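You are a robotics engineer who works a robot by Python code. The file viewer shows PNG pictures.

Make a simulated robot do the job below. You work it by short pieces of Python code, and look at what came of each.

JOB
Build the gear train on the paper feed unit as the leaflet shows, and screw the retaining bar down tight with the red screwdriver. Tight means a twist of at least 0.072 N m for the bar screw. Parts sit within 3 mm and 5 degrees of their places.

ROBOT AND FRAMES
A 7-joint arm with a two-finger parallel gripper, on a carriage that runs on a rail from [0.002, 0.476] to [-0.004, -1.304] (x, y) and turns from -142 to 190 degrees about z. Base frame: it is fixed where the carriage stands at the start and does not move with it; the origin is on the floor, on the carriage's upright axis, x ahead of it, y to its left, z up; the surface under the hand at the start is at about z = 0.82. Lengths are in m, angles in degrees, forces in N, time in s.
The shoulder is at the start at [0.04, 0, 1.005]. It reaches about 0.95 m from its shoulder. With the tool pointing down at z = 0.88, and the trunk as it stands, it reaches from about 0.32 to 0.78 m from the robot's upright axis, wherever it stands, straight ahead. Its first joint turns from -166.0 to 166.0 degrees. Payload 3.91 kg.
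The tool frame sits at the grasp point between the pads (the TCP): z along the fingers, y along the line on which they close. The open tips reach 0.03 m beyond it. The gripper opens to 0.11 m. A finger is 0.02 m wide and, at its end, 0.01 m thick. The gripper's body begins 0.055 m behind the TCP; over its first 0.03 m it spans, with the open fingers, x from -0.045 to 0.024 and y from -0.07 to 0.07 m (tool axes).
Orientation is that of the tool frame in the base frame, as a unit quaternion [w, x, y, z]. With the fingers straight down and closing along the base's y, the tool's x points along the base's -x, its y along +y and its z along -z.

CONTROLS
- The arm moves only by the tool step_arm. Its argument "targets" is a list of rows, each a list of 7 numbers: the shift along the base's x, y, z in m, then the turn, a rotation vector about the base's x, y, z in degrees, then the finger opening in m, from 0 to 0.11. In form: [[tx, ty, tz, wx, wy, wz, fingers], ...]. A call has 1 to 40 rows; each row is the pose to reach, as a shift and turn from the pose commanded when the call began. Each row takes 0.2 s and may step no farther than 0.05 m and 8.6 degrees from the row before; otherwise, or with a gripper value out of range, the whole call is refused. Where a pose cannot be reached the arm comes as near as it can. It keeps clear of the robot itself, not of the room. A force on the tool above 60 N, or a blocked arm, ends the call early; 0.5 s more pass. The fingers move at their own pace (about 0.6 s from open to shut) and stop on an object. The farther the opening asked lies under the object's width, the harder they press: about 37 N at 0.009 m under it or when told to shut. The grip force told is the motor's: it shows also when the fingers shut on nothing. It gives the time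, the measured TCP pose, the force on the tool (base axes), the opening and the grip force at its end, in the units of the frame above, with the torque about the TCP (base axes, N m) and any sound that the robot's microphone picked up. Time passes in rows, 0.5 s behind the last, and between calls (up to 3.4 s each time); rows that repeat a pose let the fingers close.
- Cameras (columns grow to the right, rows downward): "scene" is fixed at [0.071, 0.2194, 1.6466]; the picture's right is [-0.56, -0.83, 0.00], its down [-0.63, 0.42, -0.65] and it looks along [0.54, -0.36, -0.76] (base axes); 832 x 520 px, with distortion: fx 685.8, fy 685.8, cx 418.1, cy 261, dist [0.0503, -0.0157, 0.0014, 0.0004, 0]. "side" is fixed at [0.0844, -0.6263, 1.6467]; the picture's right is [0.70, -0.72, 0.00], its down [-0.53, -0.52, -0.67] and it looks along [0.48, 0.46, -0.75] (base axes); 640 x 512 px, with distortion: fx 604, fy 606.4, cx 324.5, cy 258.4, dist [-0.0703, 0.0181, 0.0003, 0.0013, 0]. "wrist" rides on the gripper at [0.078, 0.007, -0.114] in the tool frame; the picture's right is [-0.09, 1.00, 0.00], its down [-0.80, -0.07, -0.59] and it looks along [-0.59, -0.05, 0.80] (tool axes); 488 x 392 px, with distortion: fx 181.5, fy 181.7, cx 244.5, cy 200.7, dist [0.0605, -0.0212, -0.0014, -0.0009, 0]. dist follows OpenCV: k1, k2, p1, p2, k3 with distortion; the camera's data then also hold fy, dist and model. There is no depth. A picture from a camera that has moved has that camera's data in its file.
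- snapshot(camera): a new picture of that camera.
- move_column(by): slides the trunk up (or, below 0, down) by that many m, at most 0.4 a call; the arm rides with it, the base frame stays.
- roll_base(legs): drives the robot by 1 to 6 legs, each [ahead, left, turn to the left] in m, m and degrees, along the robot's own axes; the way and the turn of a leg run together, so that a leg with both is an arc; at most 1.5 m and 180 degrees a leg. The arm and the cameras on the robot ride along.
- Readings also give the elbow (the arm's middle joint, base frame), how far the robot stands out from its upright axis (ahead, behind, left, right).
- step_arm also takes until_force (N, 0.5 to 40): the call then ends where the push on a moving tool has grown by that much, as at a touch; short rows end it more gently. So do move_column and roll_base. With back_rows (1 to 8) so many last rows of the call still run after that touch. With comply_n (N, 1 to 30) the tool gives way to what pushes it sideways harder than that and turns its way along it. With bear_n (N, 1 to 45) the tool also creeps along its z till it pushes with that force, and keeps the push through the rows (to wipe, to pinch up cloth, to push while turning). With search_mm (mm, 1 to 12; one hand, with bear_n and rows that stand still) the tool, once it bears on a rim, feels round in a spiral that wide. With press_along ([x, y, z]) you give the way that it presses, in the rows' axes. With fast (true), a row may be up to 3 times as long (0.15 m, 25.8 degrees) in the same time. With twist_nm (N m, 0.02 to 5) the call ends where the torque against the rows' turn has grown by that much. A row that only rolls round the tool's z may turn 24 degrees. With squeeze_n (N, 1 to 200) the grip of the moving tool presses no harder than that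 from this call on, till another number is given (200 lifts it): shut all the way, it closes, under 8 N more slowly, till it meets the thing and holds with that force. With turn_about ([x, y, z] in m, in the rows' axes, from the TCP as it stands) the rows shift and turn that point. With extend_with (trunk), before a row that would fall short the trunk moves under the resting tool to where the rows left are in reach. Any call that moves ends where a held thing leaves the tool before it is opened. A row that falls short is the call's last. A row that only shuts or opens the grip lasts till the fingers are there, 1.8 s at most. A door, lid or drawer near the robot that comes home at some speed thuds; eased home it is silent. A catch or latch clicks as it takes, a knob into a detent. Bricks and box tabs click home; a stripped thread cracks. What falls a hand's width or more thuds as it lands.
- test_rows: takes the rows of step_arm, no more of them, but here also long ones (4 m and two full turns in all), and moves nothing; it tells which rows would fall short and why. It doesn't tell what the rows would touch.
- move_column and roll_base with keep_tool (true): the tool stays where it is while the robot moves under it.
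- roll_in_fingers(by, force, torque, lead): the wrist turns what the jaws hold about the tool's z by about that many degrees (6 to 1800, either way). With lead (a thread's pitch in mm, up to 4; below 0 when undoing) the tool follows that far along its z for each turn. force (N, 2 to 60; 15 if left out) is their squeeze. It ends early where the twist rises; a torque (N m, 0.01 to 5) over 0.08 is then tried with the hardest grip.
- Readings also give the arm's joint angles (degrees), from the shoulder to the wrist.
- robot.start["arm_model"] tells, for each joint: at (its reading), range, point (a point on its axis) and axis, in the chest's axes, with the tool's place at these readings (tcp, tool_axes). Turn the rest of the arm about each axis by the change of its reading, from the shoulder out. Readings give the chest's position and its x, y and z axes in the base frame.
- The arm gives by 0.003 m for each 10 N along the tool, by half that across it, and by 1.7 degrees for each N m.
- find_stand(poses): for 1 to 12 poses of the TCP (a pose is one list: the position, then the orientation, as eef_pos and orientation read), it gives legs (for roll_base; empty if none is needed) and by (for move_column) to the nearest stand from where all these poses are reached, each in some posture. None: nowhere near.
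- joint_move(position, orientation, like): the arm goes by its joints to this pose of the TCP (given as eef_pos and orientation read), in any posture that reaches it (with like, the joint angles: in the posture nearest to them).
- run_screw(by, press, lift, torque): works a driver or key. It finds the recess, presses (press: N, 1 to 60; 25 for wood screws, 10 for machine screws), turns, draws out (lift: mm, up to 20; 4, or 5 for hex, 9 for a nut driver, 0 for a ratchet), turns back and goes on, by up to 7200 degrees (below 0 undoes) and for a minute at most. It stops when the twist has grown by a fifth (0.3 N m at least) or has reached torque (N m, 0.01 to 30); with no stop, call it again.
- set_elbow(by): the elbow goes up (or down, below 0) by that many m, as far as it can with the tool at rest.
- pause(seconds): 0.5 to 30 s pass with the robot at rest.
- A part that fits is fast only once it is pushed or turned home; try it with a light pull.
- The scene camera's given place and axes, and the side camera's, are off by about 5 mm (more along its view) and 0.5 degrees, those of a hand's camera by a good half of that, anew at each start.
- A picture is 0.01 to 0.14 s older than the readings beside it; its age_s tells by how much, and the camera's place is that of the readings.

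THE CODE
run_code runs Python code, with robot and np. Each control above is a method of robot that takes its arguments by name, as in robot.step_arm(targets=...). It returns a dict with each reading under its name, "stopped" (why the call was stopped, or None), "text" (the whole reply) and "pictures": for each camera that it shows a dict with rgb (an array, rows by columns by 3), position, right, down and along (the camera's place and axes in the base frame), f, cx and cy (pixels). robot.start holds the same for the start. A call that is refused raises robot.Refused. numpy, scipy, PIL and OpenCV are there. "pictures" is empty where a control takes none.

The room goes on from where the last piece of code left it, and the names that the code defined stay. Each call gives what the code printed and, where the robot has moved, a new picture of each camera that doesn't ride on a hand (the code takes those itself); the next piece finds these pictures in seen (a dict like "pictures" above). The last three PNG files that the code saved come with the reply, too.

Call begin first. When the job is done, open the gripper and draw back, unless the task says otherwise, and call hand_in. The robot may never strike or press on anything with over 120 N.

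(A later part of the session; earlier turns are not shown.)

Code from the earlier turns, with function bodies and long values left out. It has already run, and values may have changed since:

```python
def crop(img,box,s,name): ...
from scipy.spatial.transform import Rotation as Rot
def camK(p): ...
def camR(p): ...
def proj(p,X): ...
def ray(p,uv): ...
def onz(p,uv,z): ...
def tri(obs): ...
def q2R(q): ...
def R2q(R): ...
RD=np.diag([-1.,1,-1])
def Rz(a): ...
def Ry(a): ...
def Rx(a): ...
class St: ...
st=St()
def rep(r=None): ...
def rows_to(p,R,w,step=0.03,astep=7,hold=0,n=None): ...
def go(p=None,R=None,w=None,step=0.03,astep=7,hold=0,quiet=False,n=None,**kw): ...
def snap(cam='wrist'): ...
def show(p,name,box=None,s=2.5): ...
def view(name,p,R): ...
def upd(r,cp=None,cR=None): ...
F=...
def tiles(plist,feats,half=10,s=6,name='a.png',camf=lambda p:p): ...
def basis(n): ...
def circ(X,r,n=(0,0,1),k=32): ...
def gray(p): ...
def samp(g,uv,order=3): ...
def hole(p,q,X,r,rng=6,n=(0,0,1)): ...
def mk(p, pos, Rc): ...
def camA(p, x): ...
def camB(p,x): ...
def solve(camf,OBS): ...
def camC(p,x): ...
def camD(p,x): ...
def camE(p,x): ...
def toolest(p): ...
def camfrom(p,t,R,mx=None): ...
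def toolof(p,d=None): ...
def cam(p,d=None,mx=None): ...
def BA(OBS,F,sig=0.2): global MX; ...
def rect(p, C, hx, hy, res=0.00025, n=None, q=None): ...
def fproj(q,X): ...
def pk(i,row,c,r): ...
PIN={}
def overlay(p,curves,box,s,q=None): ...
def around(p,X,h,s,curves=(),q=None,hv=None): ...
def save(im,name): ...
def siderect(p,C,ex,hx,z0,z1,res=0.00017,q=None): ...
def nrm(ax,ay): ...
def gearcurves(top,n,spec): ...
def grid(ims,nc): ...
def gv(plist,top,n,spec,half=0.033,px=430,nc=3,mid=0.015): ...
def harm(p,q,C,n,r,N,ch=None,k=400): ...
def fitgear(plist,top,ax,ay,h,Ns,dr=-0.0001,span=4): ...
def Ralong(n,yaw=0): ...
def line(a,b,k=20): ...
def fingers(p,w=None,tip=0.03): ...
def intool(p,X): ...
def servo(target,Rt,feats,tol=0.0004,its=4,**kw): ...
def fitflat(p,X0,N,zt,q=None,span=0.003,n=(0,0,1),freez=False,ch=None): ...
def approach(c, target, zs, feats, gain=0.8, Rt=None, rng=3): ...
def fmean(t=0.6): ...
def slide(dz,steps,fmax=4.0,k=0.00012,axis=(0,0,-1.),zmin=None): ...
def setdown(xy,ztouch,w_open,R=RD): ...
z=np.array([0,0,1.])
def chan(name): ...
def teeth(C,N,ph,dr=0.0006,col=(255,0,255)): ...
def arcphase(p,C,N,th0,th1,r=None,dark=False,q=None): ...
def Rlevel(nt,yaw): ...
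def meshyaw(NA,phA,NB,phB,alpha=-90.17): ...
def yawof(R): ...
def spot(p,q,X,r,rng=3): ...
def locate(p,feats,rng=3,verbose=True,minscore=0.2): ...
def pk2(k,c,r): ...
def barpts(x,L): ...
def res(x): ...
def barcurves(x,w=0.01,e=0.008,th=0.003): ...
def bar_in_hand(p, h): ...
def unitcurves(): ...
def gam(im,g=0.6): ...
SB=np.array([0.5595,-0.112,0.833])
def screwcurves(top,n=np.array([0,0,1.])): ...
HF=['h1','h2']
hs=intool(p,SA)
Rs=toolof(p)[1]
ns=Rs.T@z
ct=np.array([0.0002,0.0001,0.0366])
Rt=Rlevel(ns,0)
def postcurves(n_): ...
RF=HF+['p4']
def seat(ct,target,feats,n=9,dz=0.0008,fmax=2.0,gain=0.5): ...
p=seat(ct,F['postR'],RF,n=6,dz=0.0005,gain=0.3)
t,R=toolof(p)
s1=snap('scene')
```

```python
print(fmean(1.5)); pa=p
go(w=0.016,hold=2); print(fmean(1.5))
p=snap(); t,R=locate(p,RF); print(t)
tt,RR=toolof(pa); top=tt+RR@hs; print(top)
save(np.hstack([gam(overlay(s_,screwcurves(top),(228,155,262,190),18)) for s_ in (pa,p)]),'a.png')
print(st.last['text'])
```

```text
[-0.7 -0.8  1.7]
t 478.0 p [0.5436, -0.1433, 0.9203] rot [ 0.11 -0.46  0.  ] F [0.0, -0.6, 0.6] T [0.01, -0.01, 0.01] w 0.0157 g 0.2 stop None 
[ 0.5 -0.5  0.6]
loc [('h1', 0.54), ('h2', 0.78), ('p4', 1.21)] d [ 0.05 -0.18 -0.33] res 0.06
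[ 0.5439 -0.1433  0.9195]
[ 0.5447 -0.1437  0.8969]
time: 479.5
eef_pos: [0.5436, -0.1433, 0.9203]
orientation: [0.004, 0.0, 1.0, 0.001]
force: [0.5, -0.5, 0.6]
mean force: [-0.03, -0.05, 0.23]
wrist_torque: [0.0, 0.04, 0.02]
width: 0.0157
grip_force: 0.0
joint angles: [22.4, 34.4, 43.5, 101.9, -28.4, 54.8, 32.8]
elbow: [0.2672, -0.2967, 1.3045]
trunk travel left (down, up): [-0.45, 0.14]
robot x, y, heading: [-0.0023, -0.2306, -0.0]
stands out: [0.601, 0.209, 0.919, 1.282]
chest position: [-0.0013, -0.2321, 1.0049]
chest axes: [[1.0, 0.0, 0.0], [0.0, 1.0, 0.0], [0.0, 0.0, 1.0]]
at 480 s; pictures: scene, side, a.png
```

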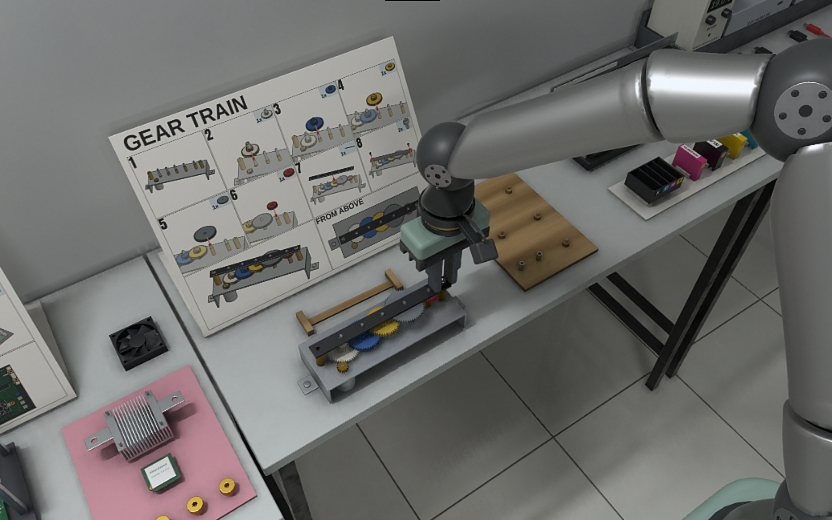

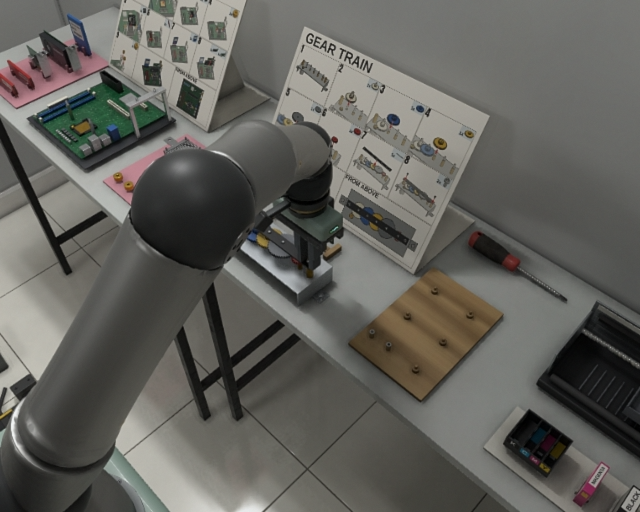

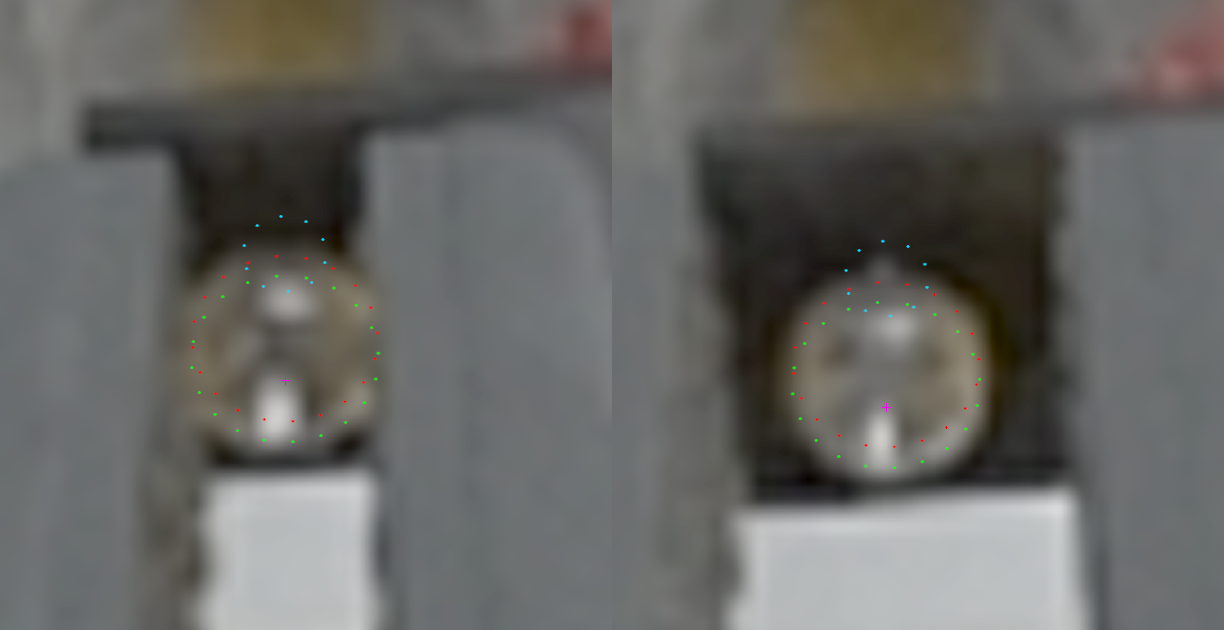

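```python
go(st.cp+[0,0,0.04],step=0.01,quiet=True)
go([0.53,-0.12,1.0],RD,w=0.024)
r=robot.roll_base(legs=[[0,-0.19,0]]); upd(r); rep(r); print(r['robot x, y, heading'])
go([0.50,-0.112,0.99],Ry(-30)@RD)
RH=Ry(-80)@RD
def path(*wps):
    cp,cR=st.cp.copy(),st.cR.copy(); rows=[]
    for p_,R_ in wps:
        rows.append(list(map(float,[*(np.array(p_)-cp),*Rot.from_matrix(R_@cR.T).as_rotvec(degrees=True),st.w])))
    return rows
print(robot.test_rows(targets=path(([0.46,-0.112,0.93],RH),([0.45,-0.112,0.845],RH),([0.535,-0.112,0.837],RH),([0.45,-0.112,0.85],RH),([0.45,-0.112,0.92],RH),([0.515,0.053,0.92],RH)))['text'])
```

```text
t 481.7 p [0.5331, -0.1176, 1.0006] rot [0.46 0.11 0.  ] F [-0.3, 0.0, -0.2] T [0.02, 0.05, 0.0] w 0.0236 g 0.1 stop None 
t 483.4 p [0.5313, -0.3113, 1.0013] rot [0.34 0.   0.23] F [-0.1, 0.6, 0.6] T [-0.01, 0.01, 0.01] w 0.0236 g 0.0 stop None 
[0.0025, -0.4272, 0.2]
t 485.2 p [0.4984, -0.1127, 0.9894] rot [  0.12 -30.13   0.12] F [-0.4, 0.4, -0.2] T [0.03, 0.01, 0.04] w 0.0236 g 0.1 stop None 
every row is in reach
at 485 s; pictures: scene, side
```

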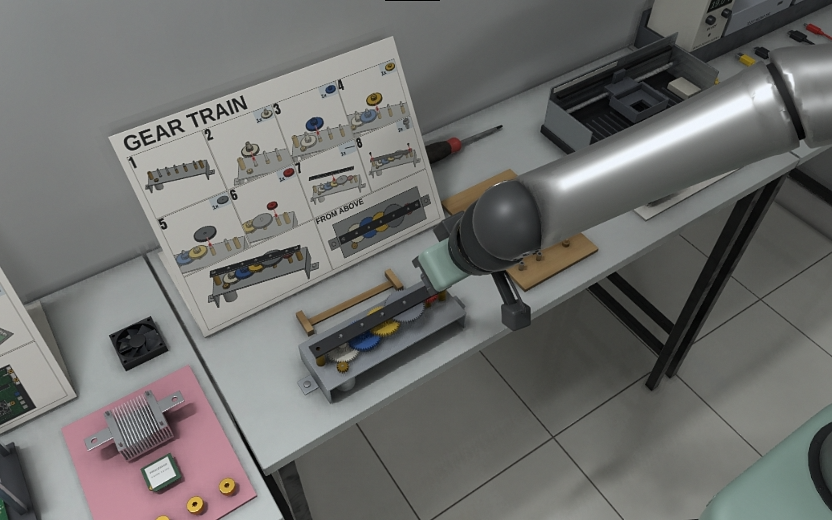

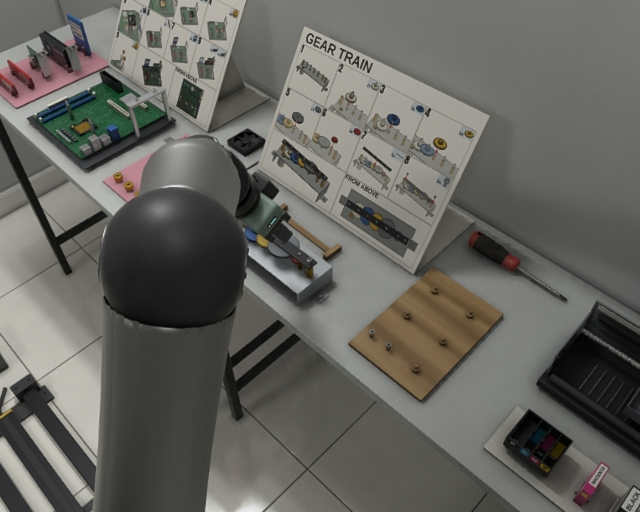

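```python
go([0.455,-0.112,0.95],RH)
go([0.455,-0.112,0.905],RH,hold=1)
p=snap(); p['d']=np.zeros(6); print(st.last['joint angles'],st.last['elbow'])
save(gam(overlay(p,screwcurves(SB)+screwcurves(np.r_[F['postR'][:2],0.8969])+fingers(p),(170,70,320,200),8))[::-1,::-1],'a.png')
```

```text
t 487.3 p [0.4537, -0.1137, 0.9488] rot [  0.   -80.02   0.12] F [0.1, 0.6, -0.1] T [-0.02, -0.01, 0.0] w 0.0236 g 0.0 stop None 
t 488.9 p [0.4538, -0.113, 0.9043] rot [  0.   -80.02   0.12] F [0.4, -0.7, 0.6] T [-0.01, -0.02, -0.01] w 0.0236 g 0.0 stop None 
[-38.6, 39.5, 19.0, 129.3, -124.9, 82.3, 162.4] [0.2404, -0.2506, 1.2741]
at 489 s; pictures: scene, side, a.png
```

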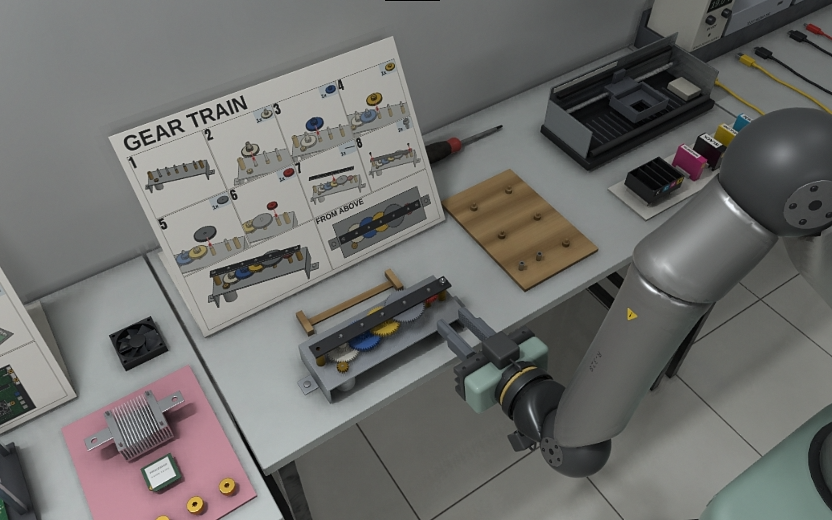

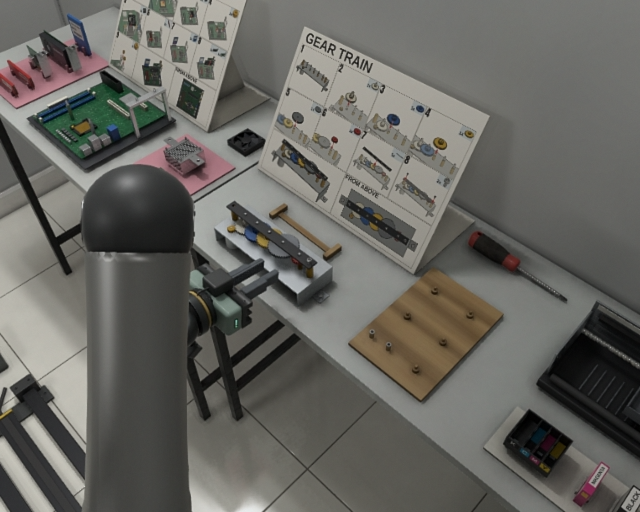

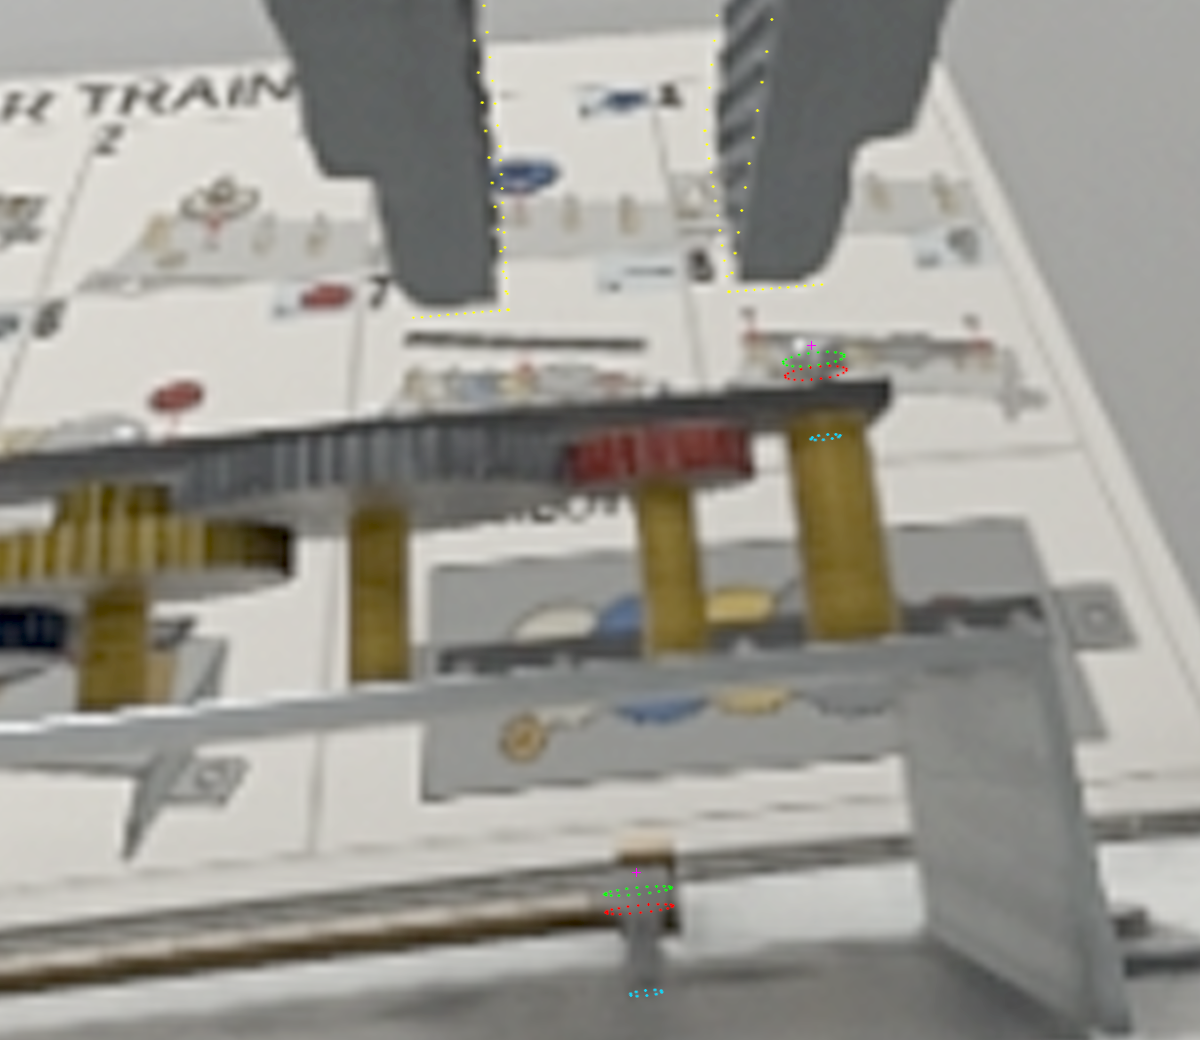

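```python
print(robot.test_rows(targets=path(([0.455,-0.112,0.841],RH),([0.5335,-0.112,0.8365],RH)))['text'])
def est():
    p=snap(); p['d']=np.zeros(6); t,R=toolof(p); return t,R,p
def goc(target,Rt,step=0.004,uf=3,gain=1.0):
    t,R,p=est(); e=np.array(target)-t; er=Rot.from_matrix(Rt@R.T).as_rotvec()
    cmd=st.cp-t; 
    r=go(np.array(target)+st.off,Rot.from_rotvec(er*0.5).as_matrix()@st.cR,step=step,until_force=uf,quiet=True)
    t,R,p=est(); e=np.array(target)-t
    print('  at',t,'err',np.round(e*1000,1),'rot err',np.round(np.degrees(Rot.from_matrix(Rt@R.T).as_rotvec()),2),'F',st.last['force'],'T',st.last['wrist_torque'],st.last['joint angles'][-1])
    if not r['stopped']: st.off=np.clip(st.off+0.5*e,-0.003,0.003)
    return not r['stopped']
st.off=np.zeros(3)
go([0.455,-0.112,0.86],RH)
for T_ in ([0.458,-0.112,0.848],[0.463,-0.112,0.842],[0.47,-0.112,0.841],[0.485,-0.112,0.840],[0.50,-0.112,0.839]):
    if not goc(T_,RH): break
s1=snap('scene'); crop(s1['rgb'],(370,270,560,410),7,'a.png')
s2=snap('side'); crop(s2['rgb'],(190,220,350,340),8,'b.png')
```

```text
every row is in reach
t 489.8 p [0.4523, -0.113, 0.8597] rot [ -0.12 -80.02  -0.12] F [-0.2, -0.5, -0.6] T [0.03, -0.01, -0.01] w 0.0236 g 0.0 stop None 
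  at [ 0.458  -0.1111  0.8472] err [ 0.  -0.9  0.8] rot err [0.07 0.06 0.01] F [0.4, 0.4, -1.2] T [0.01, -0.01, -0.02] 167.1
  at [ 0.4628 -0.1118  0.8412] err [ 0.2 -0.2  0.8] rot err [0.09 0.03 0.07] F [0.1, 0.0, -0.1] T [0.01, -0.01, -0.03] 167.3
  at [ 0.469  -0.1119  0.8413] err [ 1.  -0.1 -0.3] rot err [0.11 0.04 0.06] F [-0.7, -0.4, -0.3] T [0.0, 0.0, 0.01] 166.9
  at [ 0.4862 -0.1127  0.8406] err [-1.2  0.7 -0.6] rot err [0.08 0.09 0.06] F [0.2, 0.3, 0.4] T [0.02, 0.0, 0.02] 166.2
  at [ 0.4992 -0.1126  0.8395] err [ 0.8  0.6 -0.5] rot err [ 0.08 -0.05  0.07] F [-0.6, 0.4, -0.5] T [0.0, 0.01, 0.0] 165.5
at 495 s; pictures: scene, side, a.png, b.png
```

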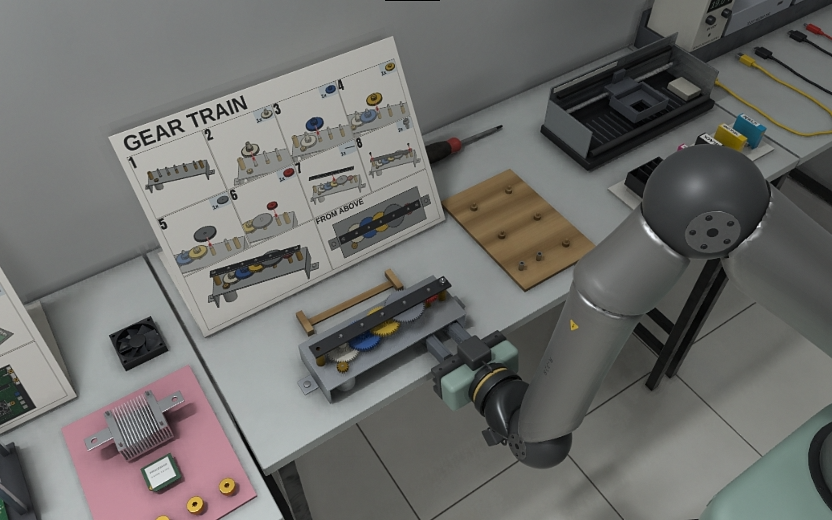

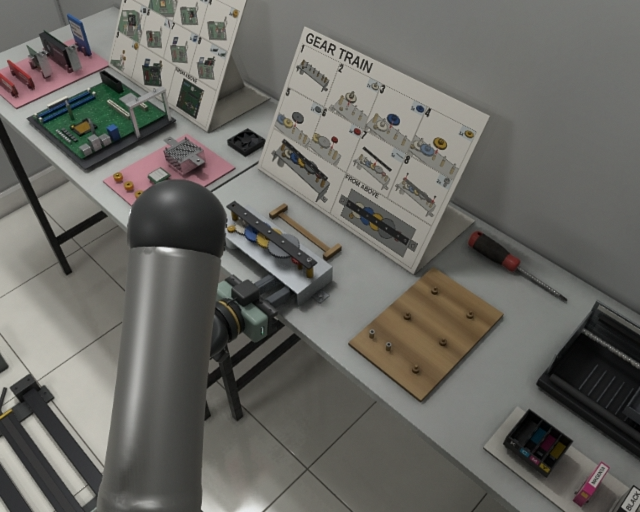

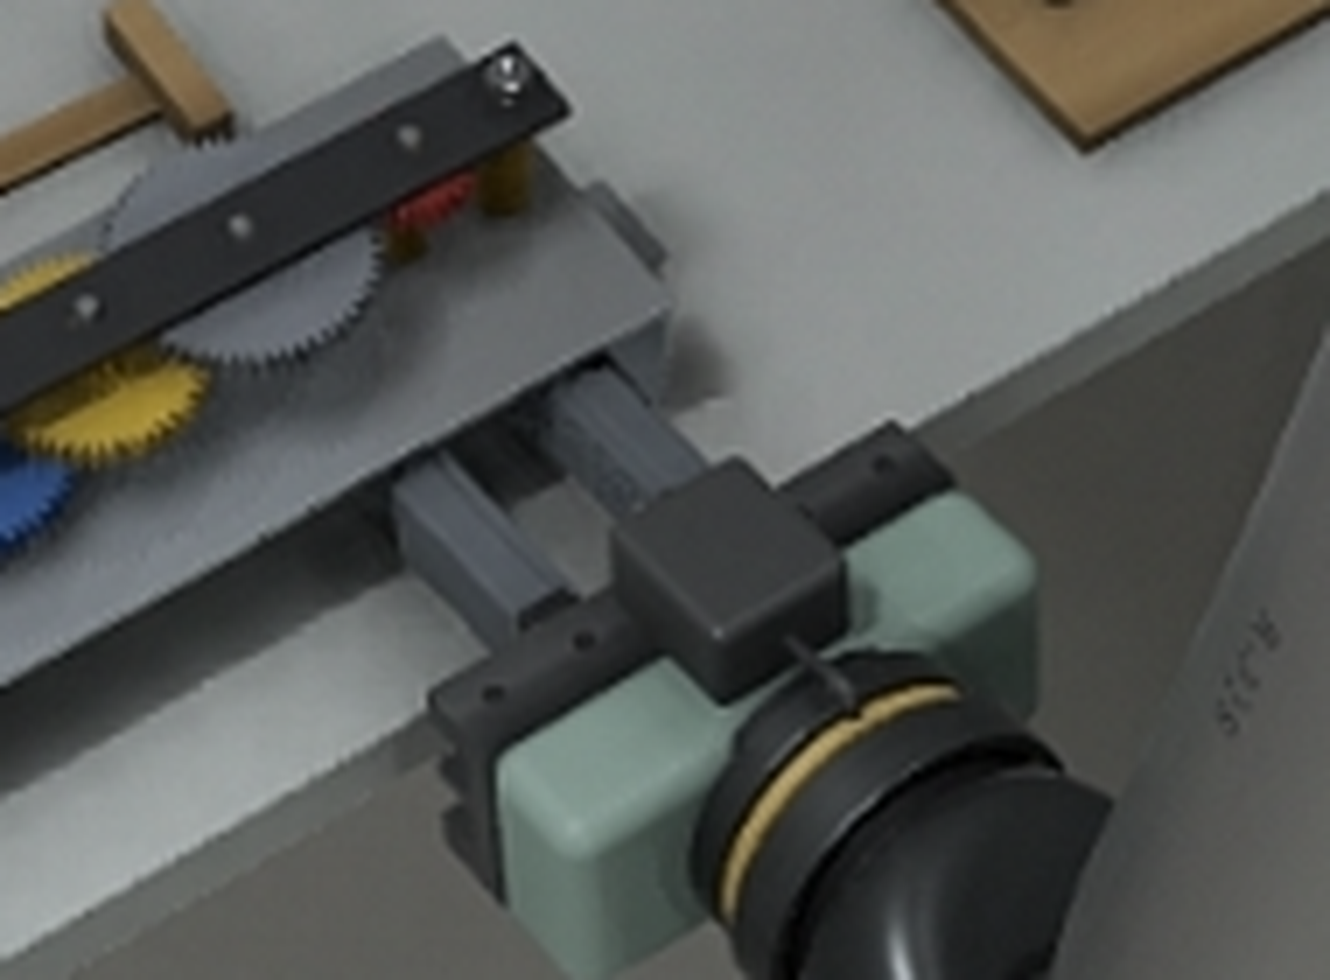

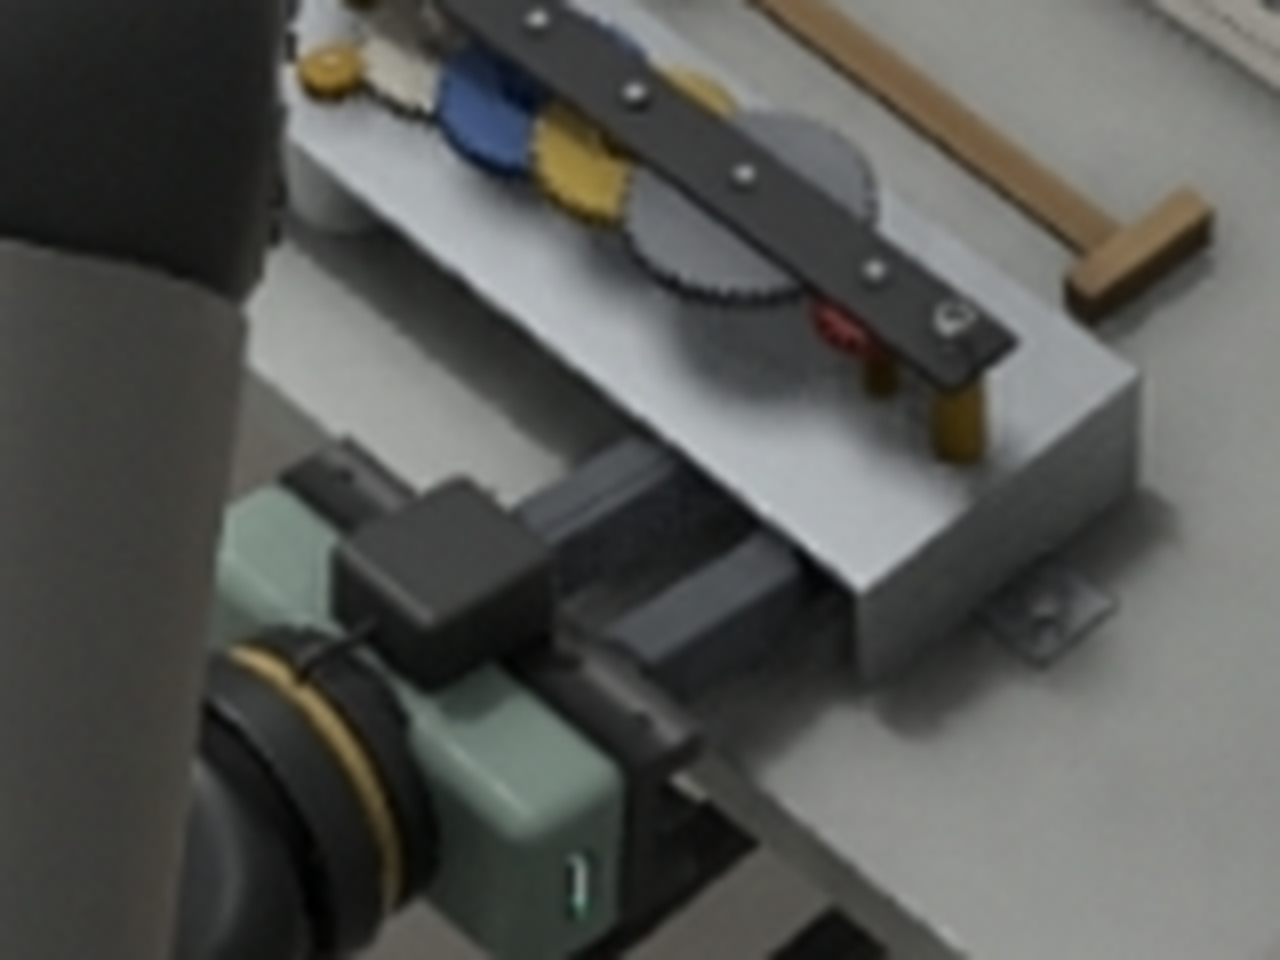

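```python
for T_ in ([0.510,-0.112,0.8382],[0.519,-0.112,0.8375],[0.526,-0.112,0.837],[0.531,-0.112,0.8367],[0.5345,-0.112,0.8365],[0.5365,-0.112,0.8365]):
    if not goc(T_,RH,step=0.002): break
print(fmean(1.0), st.last.get('mean force'))
s1=snap('scene'); crop(s1['rgb'],(370,270,560,410),7,'a.png')
```

```text
at [ 0.5103 -0.1128  0.8366] err [-0.3  0.8  1.6] rot err [0.08 0.   0.01] F [1.2, 0.4, -0.4] T [0.0, 0.02, 0.0] 165.1
  at [ 0.519  -0.1122  0.838 ] err [ 0.   0.2 -0.5] rot err [0.09 0.02 0.01] F [0.1, 0.3, 0.4] T [0.0, -0.01, 0.0] 164.5
  at [ 0.5263 -0.1108  0.8379] err [-0.3 -1.2 -0.9] rot err [-0.38 -0.15 -0.27] F [-0.5, 0.5, 0.1] T [0.0, -0.02, 0.01] 164.6
  at [ 0.5307 -0.1121  0.836 ] err [0.3 0.1 0.7] rot err [-0.27 -0.1  -0.28] F [-0.1, -0.1, 0.3] T [0.0, 0.02, 0.01] 164.5
t 501.4 p [0.5353, -0.1118, 0.8349] rot [  0.5  -80.02   0.  ] F [0.1, 0.1, -0.2] T [-0.01, -0.04, 0.01] w 0.0236 g 0.0 stop stopped in row 2: the force on the tool changed by as much as was asked; the commanded pose now lies on the row's line, as far along as the tool got 
  at [ 0.5355 -0.112   0.8358] err [-1.  -0.   0.7] rot err [-0.32  0.   -0.25] F [0.1, 0.1, -0.2] T [-0.01, -0.04, 0.01] 164.3
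[-1.9 -2.  -3.9] [-1.25, -1.68, -2.71]
at 502 s; pictures: scene, side, a.png
```

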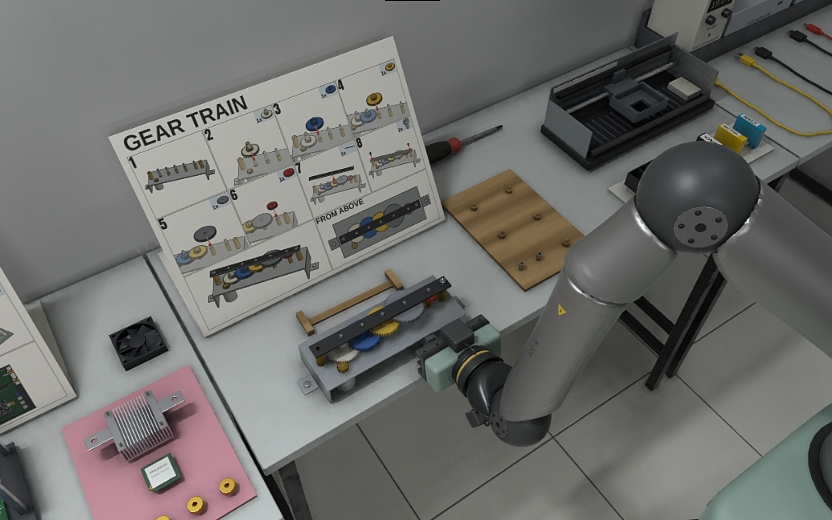

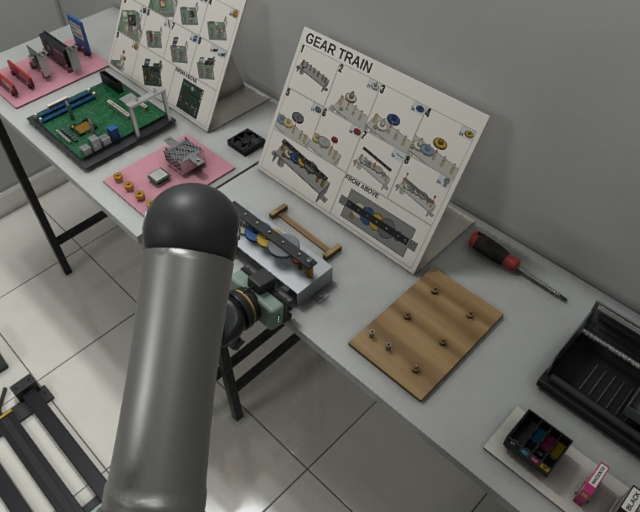

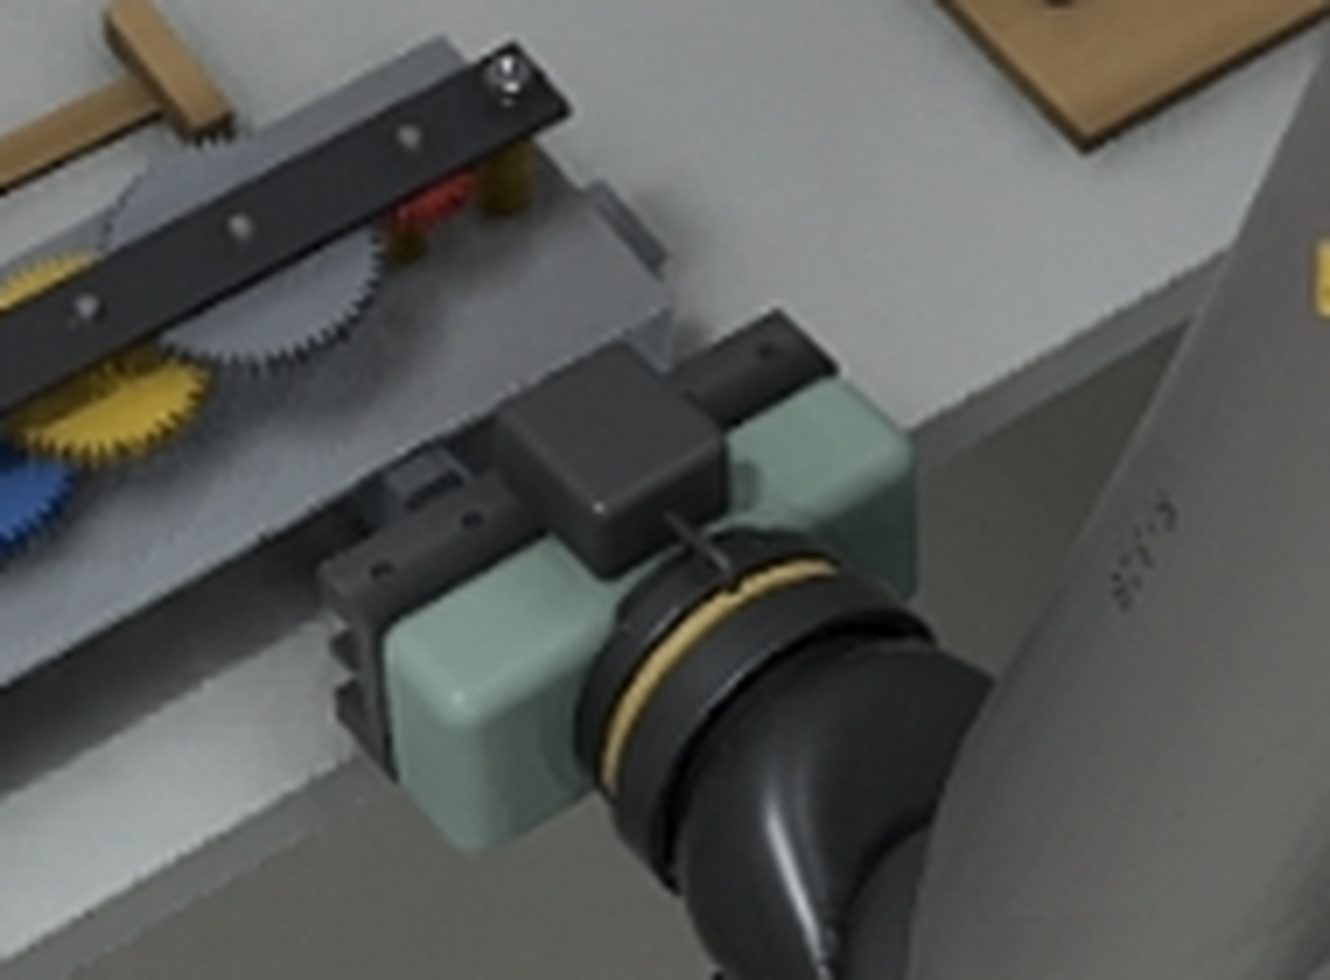

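```python
go(st.cp+[-0.0003,0,-0.0005],n=2); print(fmean(1.0), st.last.get('mean force')); t,R,p=est(); print(t)
go(w=0.0,hold=4,squeeze_n=12); t,R,p=est(); print(t); tB,RB=t,R
print(fmean(1.0), st.last.get('mean force'))
```

```text
t 502.9 p [0.5337, -0.1113, 0.8356] rot [  0.12 -80.18  -0.12] F [-0.1, -0.7, -1.5] T [-0.02, -0.03, -0.01] w 0.0238 g 0.0 stop None 
[ 0.2  0.4 -0.4] [0.49, -0.15, -1.55]
[ 0.5343 -0.1117  0.8356]
t 506.0 p [0.5336, -0.1112, 0.8355] rot [  0.   -80.1   -0.25] F [-0.5, 0.5, -0.1] T [0.02, 0.01, 0.01] w 0.0078 g 24.5 stop None 
[ 0.5343 -0.1115  0.8356]
[ 1.5 -0.1  0.3] [-0.24, 0.0, -0.04]
at 507 s; pictures: scene, side
```

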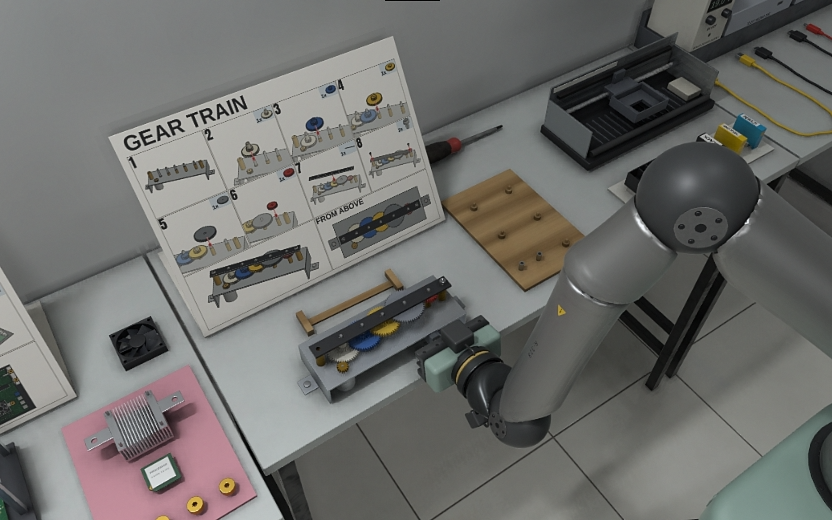

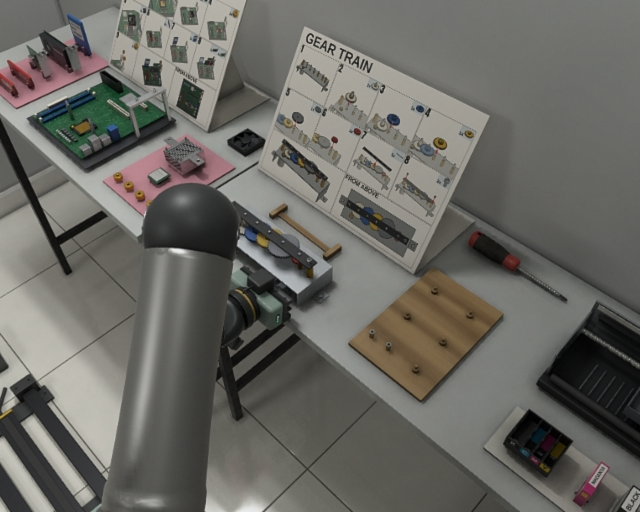

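```python
hB=RB.T@(SB-tB); nB=RB.T@z; print(hB*1000,nB)
r=go(st.cp+[-0.006,0,0.001],step=0.001,until_force=5)
if not r['stopped']: r=go(st.cp+[-0.018,0,0.0025],step=0.002,until_force=5)
if not r['stopped']: r=go(st.cp+[-0.055,0,0.002],step=0.004,until_force=5)
t,R,p=est(); print(t)
s1=snap('scene'); crop(s1['rgb'],(400,290,540,400),9,'a.png')
```

```text
[-1.7549 -0.427  25.3183] [-0.9852  0.0025 -0.1717]
t 508.8 p [0.5289, -0.1104, 0.8369] rot [ -0.12 -80.02  -0.37] F [0.7, -0.5, 0.3] T [-0.01, 0.03, -0.02] w 0.0078 g 25.0 stop None 
t 511.3 p [0.5094, -0.1103, 0.8406] rot [  0.   -80.18  -0.25] F [0.2, 0.5, 0.7] T [-0.01, 0.0, 0.01] w 0.0078 g 25.1 stop None 
t 514.7 p [0.4535, -0.1112, 0.8422] rot [  0.12 -80.18  -0.25] F [-0.2, 0.3, 0.0] T [0.01, -0.05, -0.03] w 0.0078 g 24.6 stop None 
[ 0.4539 -0.1113  0.8425]
at 515 s; pictures: scene, side, a.png
```

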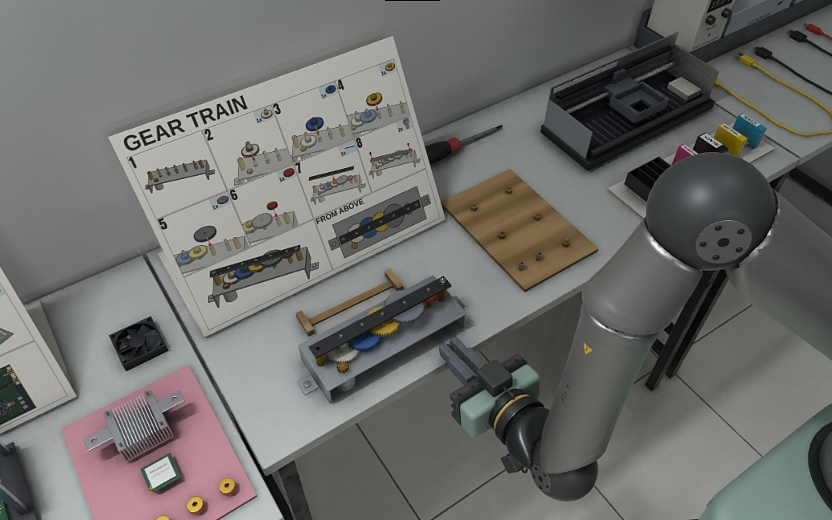

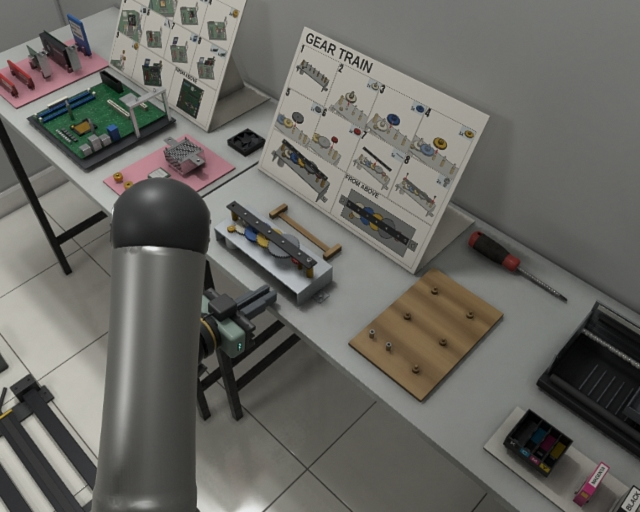

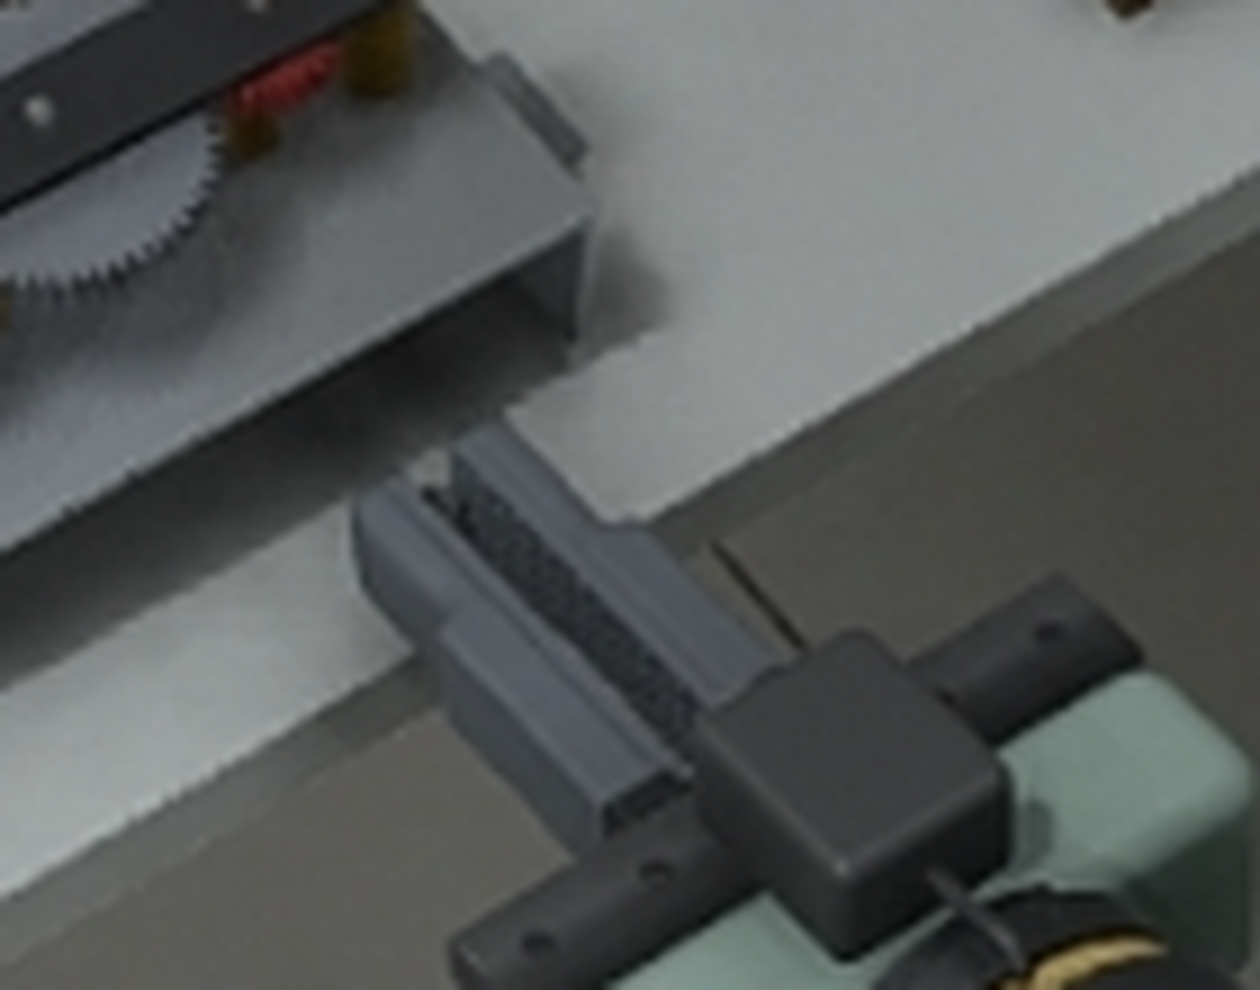

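```python
go(st.cp+[0,0,0.015],step=0.005,quiet=True)
go([0.46,-0.215,0.86],RH,step=0.02)
t,R,p=est()
save(gam(overlay(p,screwcurves(t+R@hB,R@nB)+fingers(p),(222,150,268,192),24))[::-1,::-1],'a.png')
s1=snap('scene'); crop(s1['rgb'],(440,260,560,360),9,'b.png')
print(st.last['joint angles']); print(robot.test_rows(targets=path(([0.515,-0.215,0.85],RH),([0.515,-0.215,0.834],RH),([0.46,-0.215,0.836],RH)))['text'])
```

```text
t 517.4 p [0.4598, -0.2153, 0.8634] rot [ -0.12 -79.77   0.12] F [-0.9, -0.2, -0.1] T [0.0, 0.0, -0.02] w 0.0078 g 24.2 stop None 
[-27.3, 44.1, 17.1, 140.3, -139.0, 89.8, 172.8]
every row is in reach
at 517 s; pictures: scene, side, a.png, b.png
```

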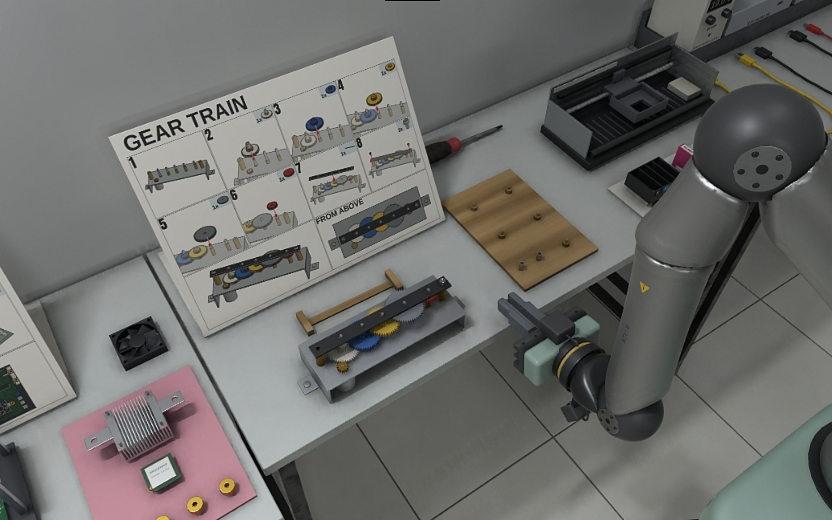

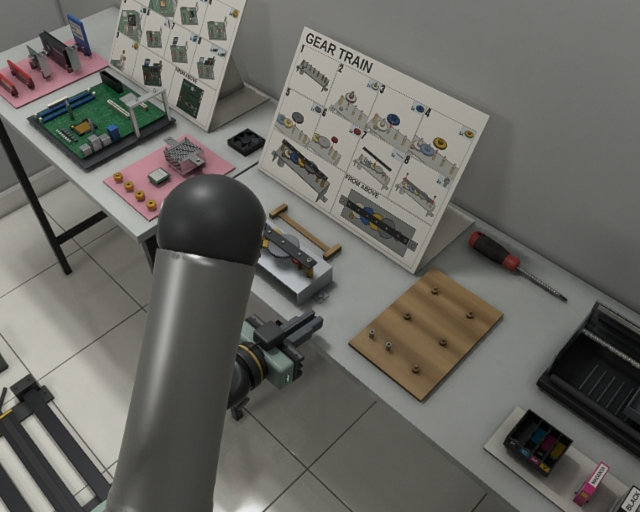

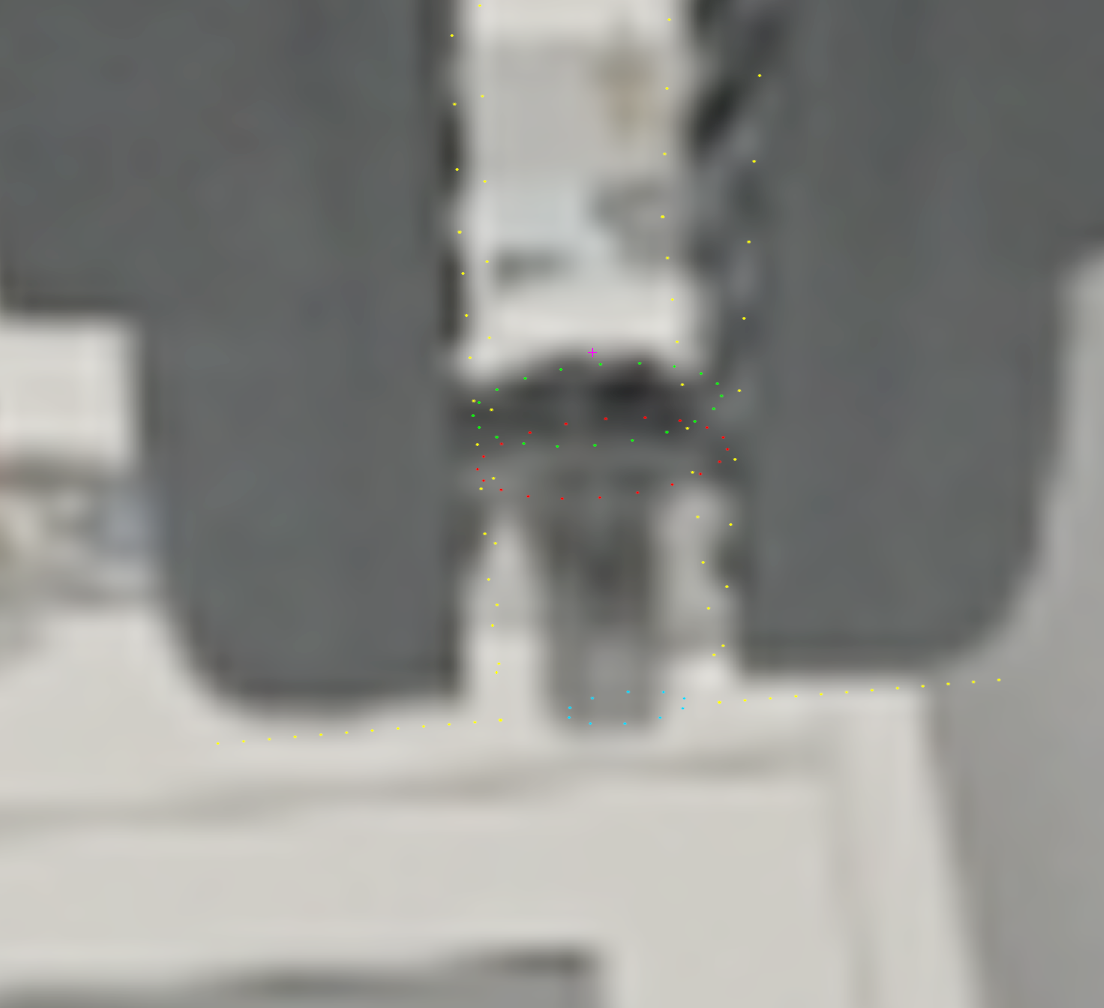

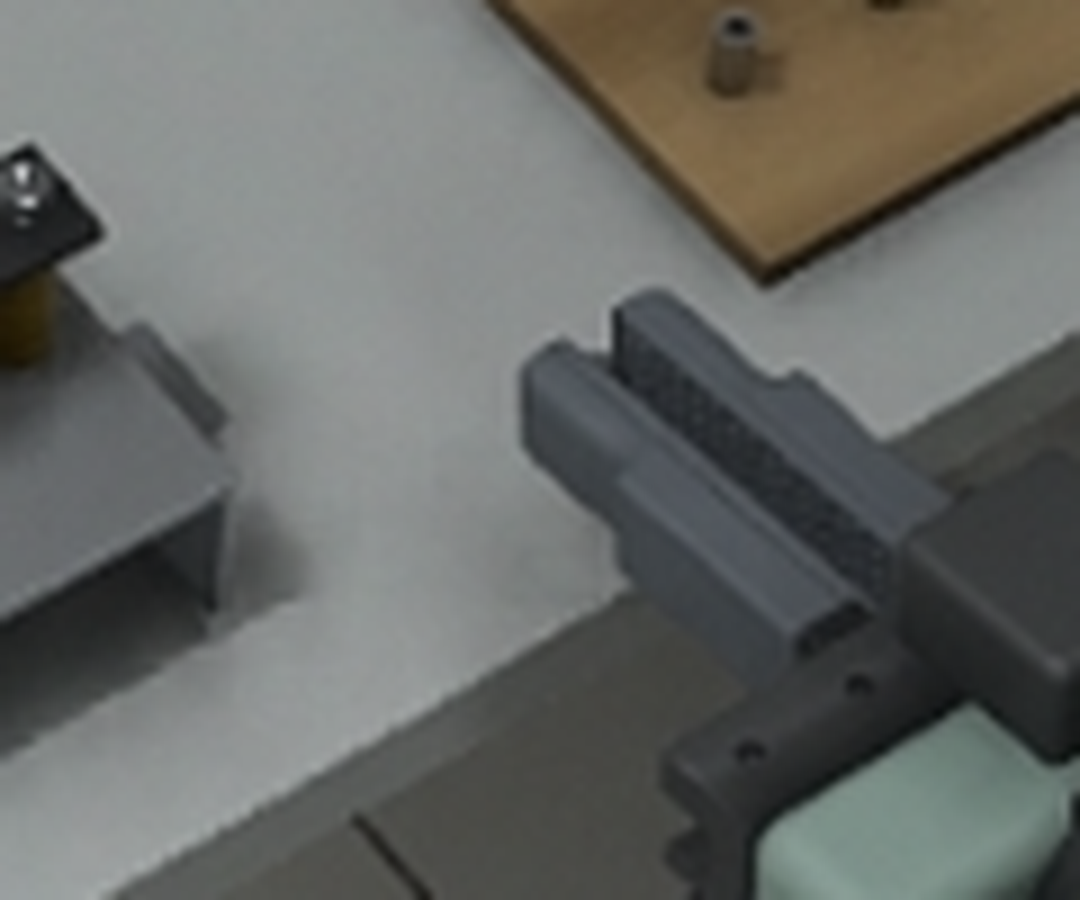

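```python
go([0.515,-0.215,0.852],RH,step=0.015)
go([0.515,-0.215,0.840],RH,step=0.004)
r=go([0.515,-0.215,0.831],RH,step=0.0007,until_force=2)
print(fmean(1.5), st.last.get('mean force')); t,R,p=est(); print(t,t+R@hB,R@nB)
```

```text
t 518.7 p [0.5145, -0.2151, 0.8549] rot [ -0.25 -79.86   0.  ] F [0.8, -0.7, -0.2] T [0.01, -0.01, 0.0] w 0.0078 g 24.8 stop None 
t 519.5 p [0.5131, -0.2152, 0.8422] rot [ -0.25 -79.86   0.  ] F [-0.3, 0.0, 0.2] T [0.0, -0.01, -0.04] w 0.0078 g 24.4 stop None 
t 522.3 p [0.5135, -0.2137, 0.8359] rot [ -0.25 -79.86   0.  ] F [-0.7, 0.5, 0.3] T [0.01, -0.02, -0.02] w 0.0078 g 24.5 stop stopped in row 11: the force on the tool changed by as much as was asked; the commanded pose now lies on the row's line, as far along as the tool got 
[-1.1 -0.5 -0.9] [-0.12, 0.02, 0.23]
[ 0.5132 -0.2138  0.8361] [ 0.5384 -0.2143  0.8334] [0.0048 0.0069 1.    ]
at 524 s; pictures: scene, side
```

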